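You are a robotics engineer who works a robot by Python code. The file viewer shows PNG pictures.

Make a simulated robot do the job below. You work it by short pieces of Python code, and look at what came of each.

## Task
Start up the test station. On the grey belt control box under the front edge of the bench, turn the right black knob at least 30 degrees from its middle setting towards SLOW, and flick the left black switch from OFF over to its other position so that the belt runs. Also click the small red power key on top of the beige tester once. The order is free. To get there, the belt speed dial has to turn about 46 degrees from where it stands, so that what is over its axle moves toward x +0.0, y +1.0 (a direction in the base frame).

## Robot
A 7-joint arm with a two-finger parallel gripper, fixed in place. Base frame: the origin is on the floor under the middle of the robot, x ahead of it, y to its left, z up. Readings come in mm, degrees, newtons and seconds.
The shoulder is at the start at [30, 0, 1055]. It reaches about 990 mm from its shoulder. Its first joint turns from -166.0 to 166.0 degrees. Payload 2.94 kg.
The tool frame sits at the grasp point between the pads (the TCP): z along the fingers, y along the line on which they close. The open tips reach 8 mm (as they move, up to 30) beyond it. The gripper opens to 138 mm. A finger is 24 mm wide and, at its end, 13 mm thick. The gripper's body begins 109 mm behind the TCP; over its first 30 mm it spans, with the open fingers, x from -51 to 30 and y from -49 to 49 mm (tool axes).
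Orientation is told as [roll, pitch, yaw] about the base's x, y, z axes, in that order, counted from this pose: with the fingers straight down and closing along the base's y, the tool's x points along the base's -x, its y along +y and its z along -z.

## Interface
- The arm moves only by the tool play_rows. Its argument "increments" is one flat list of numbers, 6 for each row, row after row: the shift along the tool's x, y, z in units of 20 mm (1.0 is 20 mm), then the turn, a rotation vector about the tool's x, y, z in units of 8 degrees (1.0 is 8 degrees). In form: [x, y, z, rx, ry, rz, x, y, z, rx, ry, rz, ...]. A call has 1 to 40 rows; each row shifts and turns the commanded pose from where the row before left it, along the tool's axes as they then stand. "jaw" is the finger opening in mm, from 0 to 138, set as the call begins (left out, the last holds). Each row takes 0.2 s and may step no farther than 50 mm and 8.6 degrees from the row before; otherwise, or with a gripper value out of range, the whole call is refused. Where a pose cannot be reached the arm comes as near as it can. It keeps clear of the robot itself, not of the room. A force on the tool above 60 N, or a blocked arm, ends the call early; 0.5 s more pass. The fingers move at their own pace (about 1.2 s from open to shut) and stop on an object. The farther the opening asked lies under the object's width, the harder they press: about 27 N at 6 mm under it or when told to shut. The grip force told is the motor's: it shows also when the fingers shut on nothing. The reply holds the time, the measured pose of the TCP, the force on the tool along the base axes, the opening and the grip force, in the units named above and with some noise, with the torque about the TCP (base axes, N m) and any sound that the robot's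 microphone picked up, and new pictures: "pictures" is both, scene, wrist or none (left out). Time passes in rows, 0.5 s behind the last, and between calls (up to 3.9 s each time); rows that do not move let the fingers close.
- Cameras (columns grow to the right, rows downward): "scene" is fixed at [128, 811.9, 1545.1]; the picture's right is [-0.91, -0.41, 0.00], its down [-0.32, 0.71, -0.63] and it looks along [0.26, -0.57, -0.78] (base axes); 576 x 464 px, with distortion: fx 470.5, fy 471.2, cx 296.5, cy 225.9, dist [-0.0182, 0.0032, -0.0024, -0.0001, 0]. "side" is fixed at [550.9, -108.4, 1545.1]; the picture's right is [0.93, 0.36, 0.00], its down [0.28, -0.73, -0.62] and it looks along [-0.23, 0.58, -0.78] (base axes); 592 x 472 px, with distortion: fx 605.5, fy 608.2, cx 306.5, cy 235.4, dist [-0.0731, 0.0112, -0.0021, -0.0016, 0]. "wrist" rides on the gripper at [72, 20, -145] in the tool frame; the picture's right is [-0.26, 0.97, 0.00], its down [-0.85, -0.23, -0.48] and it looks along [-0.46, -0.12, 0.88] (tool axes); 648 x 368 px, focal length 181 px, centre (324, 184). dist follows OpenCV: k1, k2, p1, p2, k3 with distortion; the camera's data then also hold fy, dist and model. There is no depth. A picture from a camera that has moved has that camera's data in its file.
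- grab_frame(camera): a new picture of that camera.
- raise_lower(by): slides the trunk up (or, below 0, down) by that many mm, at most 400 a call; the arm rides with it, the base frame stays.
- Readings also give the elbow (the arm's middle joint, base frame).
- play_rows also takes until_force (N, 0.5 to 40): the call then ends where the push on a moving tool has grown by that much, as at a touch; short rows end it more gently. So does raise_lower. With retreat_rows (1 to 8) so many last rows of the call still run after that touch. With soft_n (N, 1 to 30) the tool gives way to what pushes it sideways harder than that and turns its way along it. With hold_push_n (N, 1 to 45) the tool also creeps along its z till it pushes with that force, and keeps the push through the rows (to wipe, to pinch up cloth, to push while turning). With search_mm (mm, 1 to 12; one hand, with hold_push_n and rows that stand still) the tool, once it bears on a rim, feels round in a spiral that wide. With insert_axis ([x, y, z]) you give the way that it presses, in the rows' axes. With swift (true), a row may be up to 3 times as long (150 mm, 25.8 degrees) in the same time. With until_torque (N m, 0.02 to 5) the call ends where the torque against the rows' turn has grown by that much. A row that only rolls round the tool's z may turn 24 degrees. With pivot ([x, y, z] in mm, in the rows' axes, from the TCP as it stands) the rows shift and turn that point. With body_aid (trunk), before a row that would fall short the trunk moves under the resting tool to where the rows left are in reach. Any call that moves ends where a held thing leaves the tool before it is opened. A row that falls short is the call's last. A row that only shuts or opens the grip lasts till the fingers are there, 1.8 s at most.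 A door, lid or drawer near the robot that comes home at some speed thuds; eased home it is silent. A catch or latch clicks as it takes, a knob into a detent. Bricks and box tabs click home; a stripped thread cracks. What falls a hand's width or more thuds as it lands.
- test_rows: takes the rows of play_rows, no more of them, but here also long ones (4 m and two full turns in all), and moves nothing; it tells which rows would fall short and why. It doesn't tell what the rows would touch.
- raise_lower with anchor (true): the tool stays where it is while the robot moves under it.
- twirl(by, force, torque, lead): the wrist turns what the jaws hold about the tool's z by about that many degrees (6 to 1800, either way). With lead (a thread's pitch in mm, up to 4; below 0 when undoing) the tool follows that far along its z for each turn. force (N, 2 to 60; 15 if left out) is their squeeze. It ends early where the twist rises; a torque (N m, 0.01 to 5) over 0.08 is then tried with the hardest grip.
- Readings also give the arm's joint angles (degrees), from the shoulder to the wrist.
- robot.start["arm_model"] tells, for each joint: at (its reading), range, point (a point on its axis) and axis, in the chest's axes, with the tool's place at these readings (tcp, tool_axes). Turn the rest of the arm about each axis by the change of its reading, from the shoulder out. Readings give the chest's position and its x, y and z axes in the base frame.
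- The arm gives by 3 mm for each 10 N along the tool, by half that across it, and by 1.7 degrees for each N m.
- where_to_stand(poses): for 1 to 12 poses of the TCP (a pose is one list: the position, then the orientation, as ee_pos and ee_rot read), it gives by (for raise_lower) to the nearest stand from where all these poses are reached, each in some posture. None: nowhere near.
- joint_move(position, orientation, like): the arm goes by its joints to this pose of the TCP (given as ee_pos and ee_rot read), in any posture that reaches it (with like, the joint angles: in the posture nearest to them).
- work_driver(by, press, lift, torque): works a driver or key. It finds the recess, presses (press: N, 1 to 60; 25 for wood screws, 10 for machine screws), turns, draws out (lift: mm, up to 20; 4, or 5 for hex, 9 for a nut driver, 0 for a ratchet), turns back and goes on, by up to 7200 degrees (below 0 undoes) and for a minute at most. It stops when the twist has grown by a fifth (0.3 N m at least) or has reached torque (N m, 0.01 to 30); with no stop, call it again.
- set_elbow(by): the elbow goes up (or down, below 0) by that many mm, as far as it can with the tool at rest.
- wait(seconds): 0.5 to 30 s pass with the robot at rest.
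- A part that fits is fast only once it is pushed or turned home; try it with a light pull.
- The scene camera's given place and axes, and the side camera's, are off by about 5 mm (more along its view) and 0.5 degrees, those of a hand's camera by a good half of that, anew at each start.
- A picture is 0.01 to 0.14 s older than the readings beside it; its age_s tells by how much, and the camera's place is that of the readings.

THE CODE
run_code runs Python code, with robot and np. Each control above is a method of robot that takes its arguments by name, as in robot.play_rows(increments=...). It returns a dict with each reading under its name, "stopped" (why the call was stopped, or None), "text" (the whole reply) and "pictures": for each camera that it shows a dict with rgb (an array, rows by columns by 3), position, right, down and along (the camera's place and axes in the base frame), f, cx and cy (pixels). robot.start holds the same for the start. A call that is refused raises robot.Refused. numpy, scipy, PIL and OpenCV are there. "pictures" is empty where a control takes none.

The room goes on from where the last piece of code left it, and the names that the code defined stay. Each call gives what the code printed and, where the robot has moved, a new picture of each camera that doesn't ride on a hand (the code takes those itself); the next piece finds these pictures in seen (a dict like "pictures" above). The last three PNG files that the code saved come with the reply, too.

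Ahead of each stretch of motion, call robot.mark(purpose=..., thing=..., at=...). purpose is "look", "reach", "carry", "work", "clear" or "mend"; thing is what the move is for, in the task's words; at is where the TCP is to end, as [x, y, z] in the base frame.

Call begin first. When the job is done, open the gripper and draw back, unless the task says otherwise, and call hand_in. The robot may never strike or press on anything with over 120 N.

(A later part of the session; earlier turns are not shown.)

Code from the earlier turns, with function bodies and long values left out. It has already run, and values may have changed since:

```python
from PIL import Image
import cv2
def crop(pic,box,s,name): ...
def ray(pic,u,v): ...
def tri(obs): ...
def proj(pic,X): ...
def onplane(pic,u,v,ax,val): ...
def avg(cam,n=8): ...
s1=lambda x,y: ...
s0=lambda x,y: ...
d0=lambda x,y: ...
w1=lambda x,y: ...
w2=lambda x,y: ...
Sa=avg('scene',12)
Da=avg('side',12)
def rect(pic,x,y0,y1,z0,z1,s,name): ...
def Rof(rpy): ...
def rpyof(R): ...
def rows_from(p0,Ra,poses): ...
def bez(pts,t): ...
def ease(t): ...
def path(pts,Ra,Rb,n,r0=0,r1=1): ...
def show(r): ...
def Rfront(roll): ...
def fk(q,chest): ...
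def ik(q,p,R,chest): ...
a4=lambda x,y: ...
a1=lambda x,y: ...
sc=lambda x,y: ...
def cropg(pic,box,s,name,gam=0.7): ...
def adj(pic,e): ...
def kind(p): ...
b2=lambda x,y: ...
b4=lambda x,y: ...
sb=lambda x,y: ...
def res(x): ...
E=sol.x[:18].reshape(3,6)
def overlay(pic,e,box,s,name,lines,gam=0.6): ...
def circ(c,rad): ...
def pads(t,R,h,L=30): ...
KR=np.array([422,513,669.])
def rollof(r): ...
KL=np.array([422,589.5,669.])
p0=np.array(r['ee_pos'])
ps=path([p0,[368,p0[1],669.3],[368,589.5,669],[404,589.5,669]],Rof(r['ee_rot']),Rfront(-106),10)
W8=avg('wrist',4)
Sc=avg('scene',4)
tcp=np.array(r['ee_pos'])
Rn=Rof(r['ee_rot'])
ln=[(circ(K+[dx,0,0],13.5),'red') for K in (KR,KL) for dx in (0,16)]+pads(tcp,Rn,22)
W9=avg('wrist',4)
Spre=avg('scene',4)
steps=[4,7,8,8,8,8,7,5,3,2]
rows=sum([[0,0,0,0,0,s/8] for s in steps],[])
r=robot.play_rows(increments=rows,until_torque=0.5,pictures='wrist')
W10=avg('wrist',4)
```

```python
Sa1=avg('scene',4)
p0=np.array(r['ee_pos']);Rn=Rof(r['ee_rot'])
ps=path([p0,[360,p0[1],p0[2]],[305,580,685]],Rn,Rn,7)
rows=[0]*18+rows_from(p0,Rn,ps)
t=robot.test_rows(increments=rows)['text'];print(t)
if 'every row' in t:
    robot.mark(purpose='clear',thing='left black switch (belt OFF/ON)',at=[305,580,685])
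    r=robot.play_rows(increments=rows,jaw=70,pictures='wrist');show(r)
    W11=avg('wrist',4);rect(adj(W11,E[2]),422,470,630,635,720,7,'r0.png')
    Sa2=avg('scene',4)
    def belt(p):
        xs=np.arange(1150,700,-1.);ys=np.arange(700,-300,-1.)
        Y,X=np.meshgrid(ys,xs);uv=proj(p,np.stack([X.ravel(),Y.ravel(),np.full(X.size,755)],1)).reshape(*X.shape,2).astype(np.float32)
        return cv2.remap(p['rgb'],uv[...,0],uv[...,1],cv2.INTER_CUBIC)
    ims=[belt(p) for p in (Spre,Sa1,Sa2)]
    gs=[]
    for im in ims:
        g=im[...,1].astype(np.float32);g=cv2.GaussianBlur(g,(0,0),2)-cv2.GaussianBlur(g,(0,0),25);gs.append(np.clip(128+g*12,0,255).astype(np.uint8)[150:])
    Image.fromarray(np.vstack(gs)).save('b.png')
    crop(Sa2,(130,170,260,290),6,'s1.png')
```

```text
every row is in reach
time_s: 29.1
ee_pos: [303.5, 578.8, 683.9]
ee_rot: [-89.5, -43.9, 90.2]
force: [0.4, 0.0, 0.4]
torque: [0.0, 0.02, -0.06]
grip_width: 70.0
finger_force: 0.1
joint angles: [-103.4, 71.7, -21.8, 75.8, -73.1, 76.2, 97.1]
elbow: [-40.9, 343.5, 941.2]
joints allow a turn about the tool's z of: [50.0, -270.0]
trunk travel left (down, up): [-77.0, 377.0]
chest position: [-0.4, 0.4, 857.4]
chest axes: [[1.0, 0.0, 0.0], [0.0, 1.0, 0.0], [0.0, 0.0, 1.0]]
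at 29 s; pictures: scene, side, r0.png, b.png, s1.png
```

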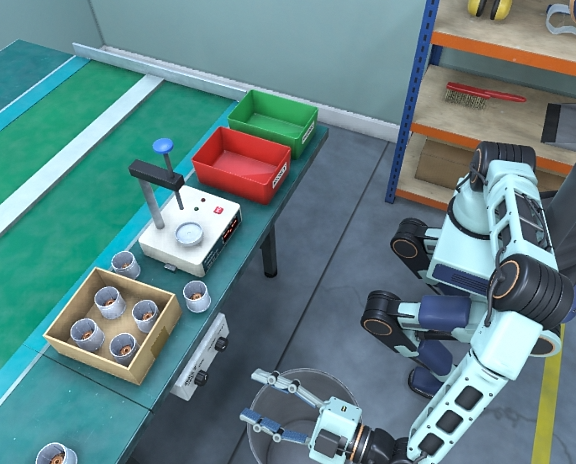

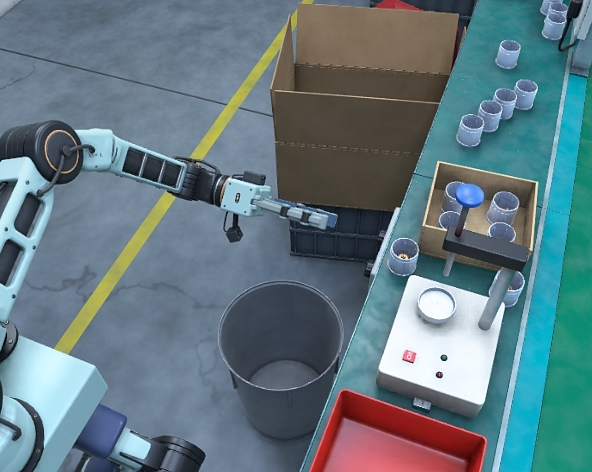

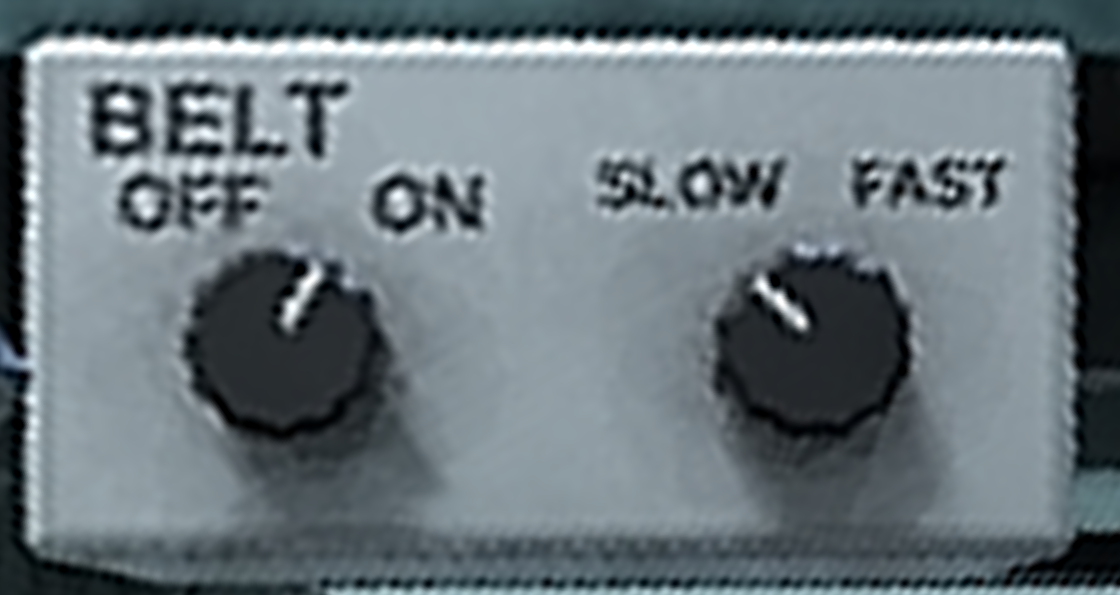

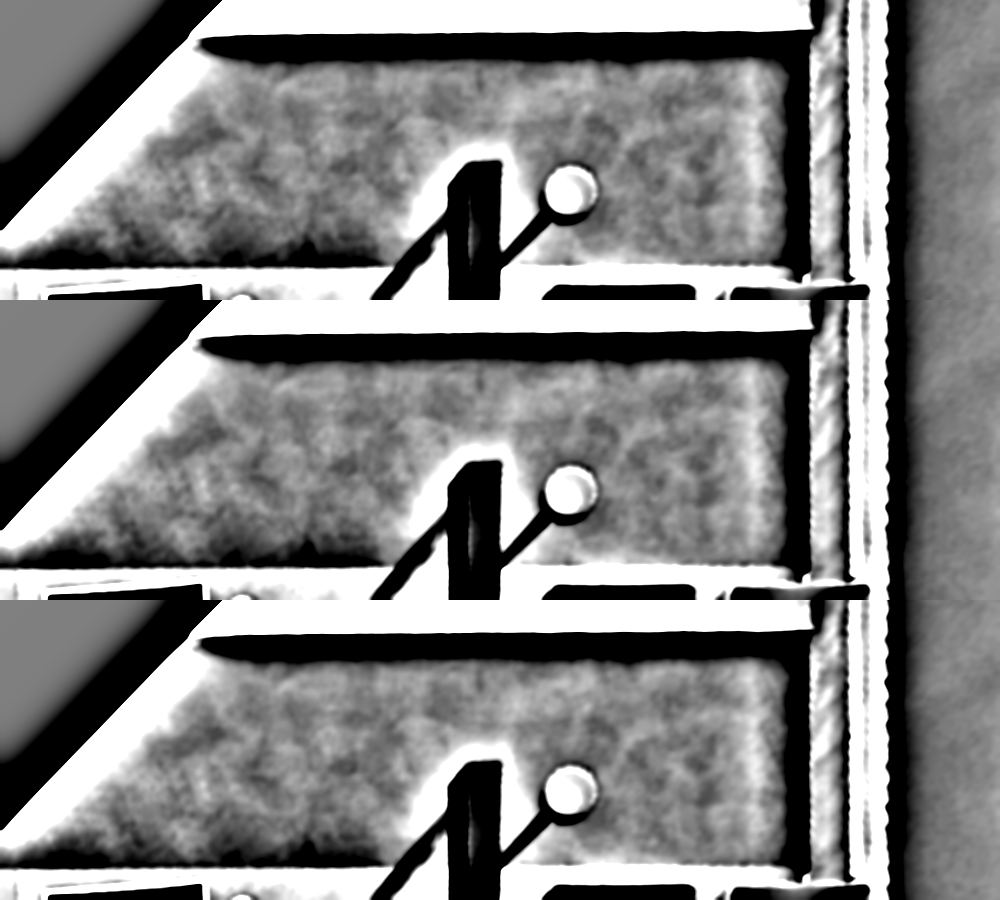

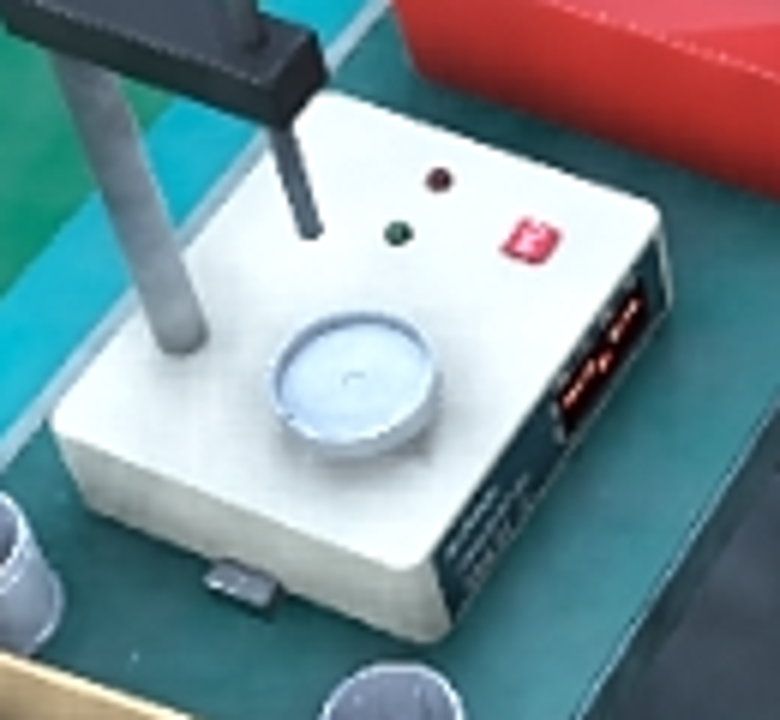

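```python
Dn=avg('side',8);Sn=avg('scene',8)
def df(a,b):
    a=a['rgb'].astype(float);b=b['rgb'].astype(float);b*=np.median(a/(b+1e-3));return np.clip(np.abs(a-b)*5,0,255).astype(np.uint8)
Image.fromarray(np.hstack([df(Sa,Sn),df(Da,Dn)[:464]])).save('df.png')
crop(W11,(0,0,648,368),2,'w0.png')
```

```text
at 29 s; pictures: df.png, w0.png
```

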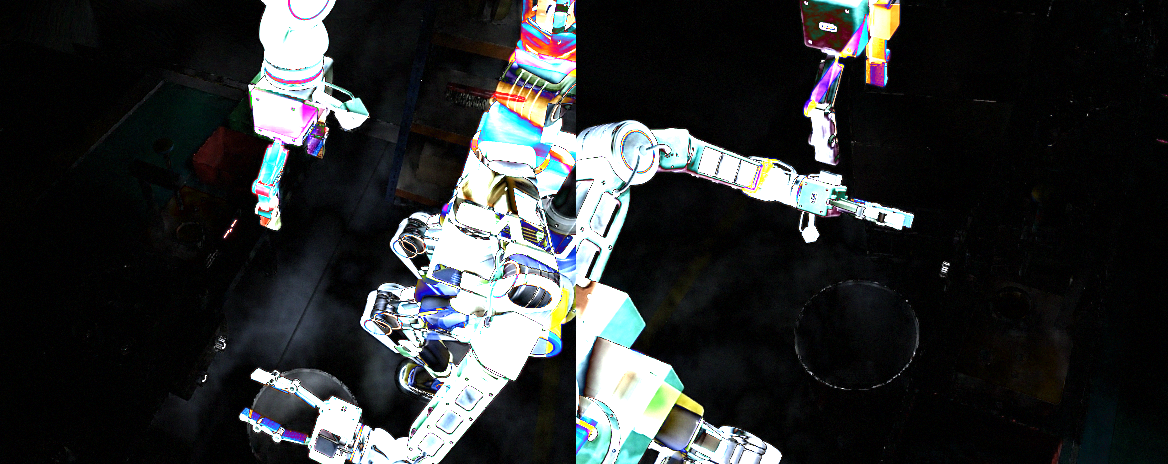

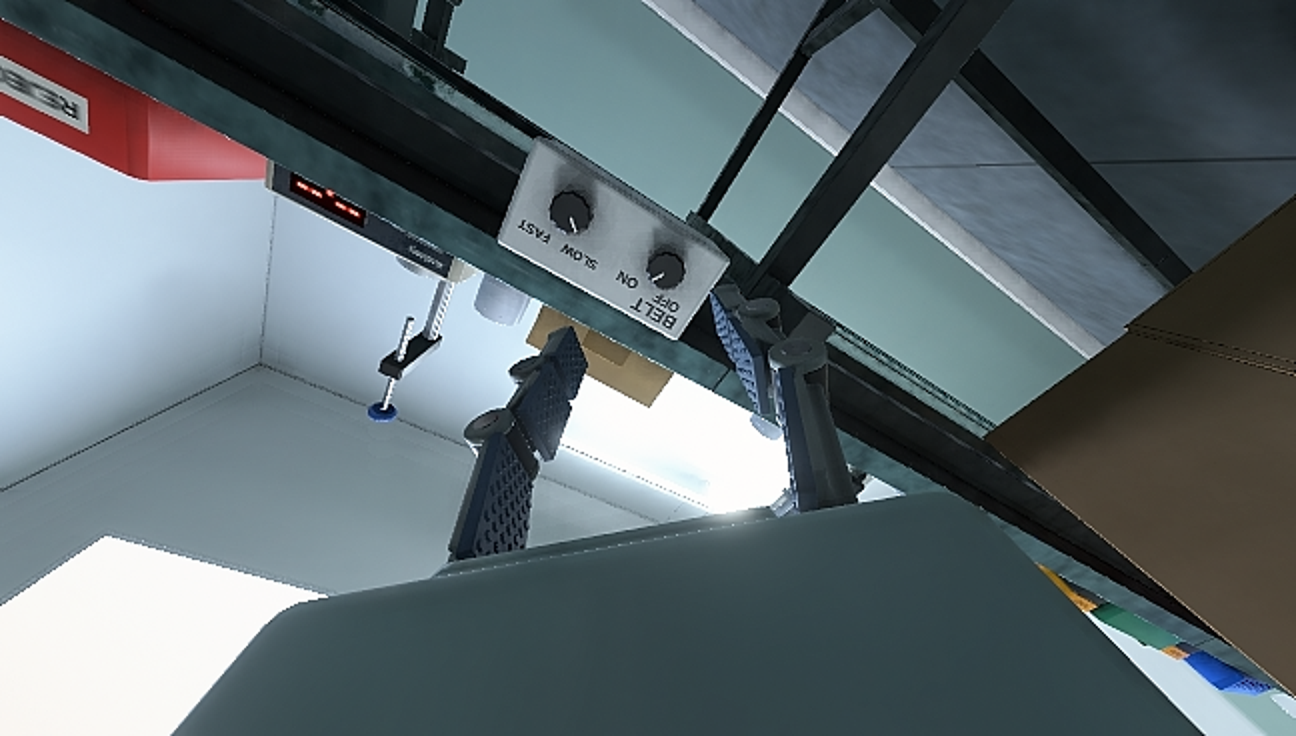

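Request:
hand_in()

```text
Handed in.
```

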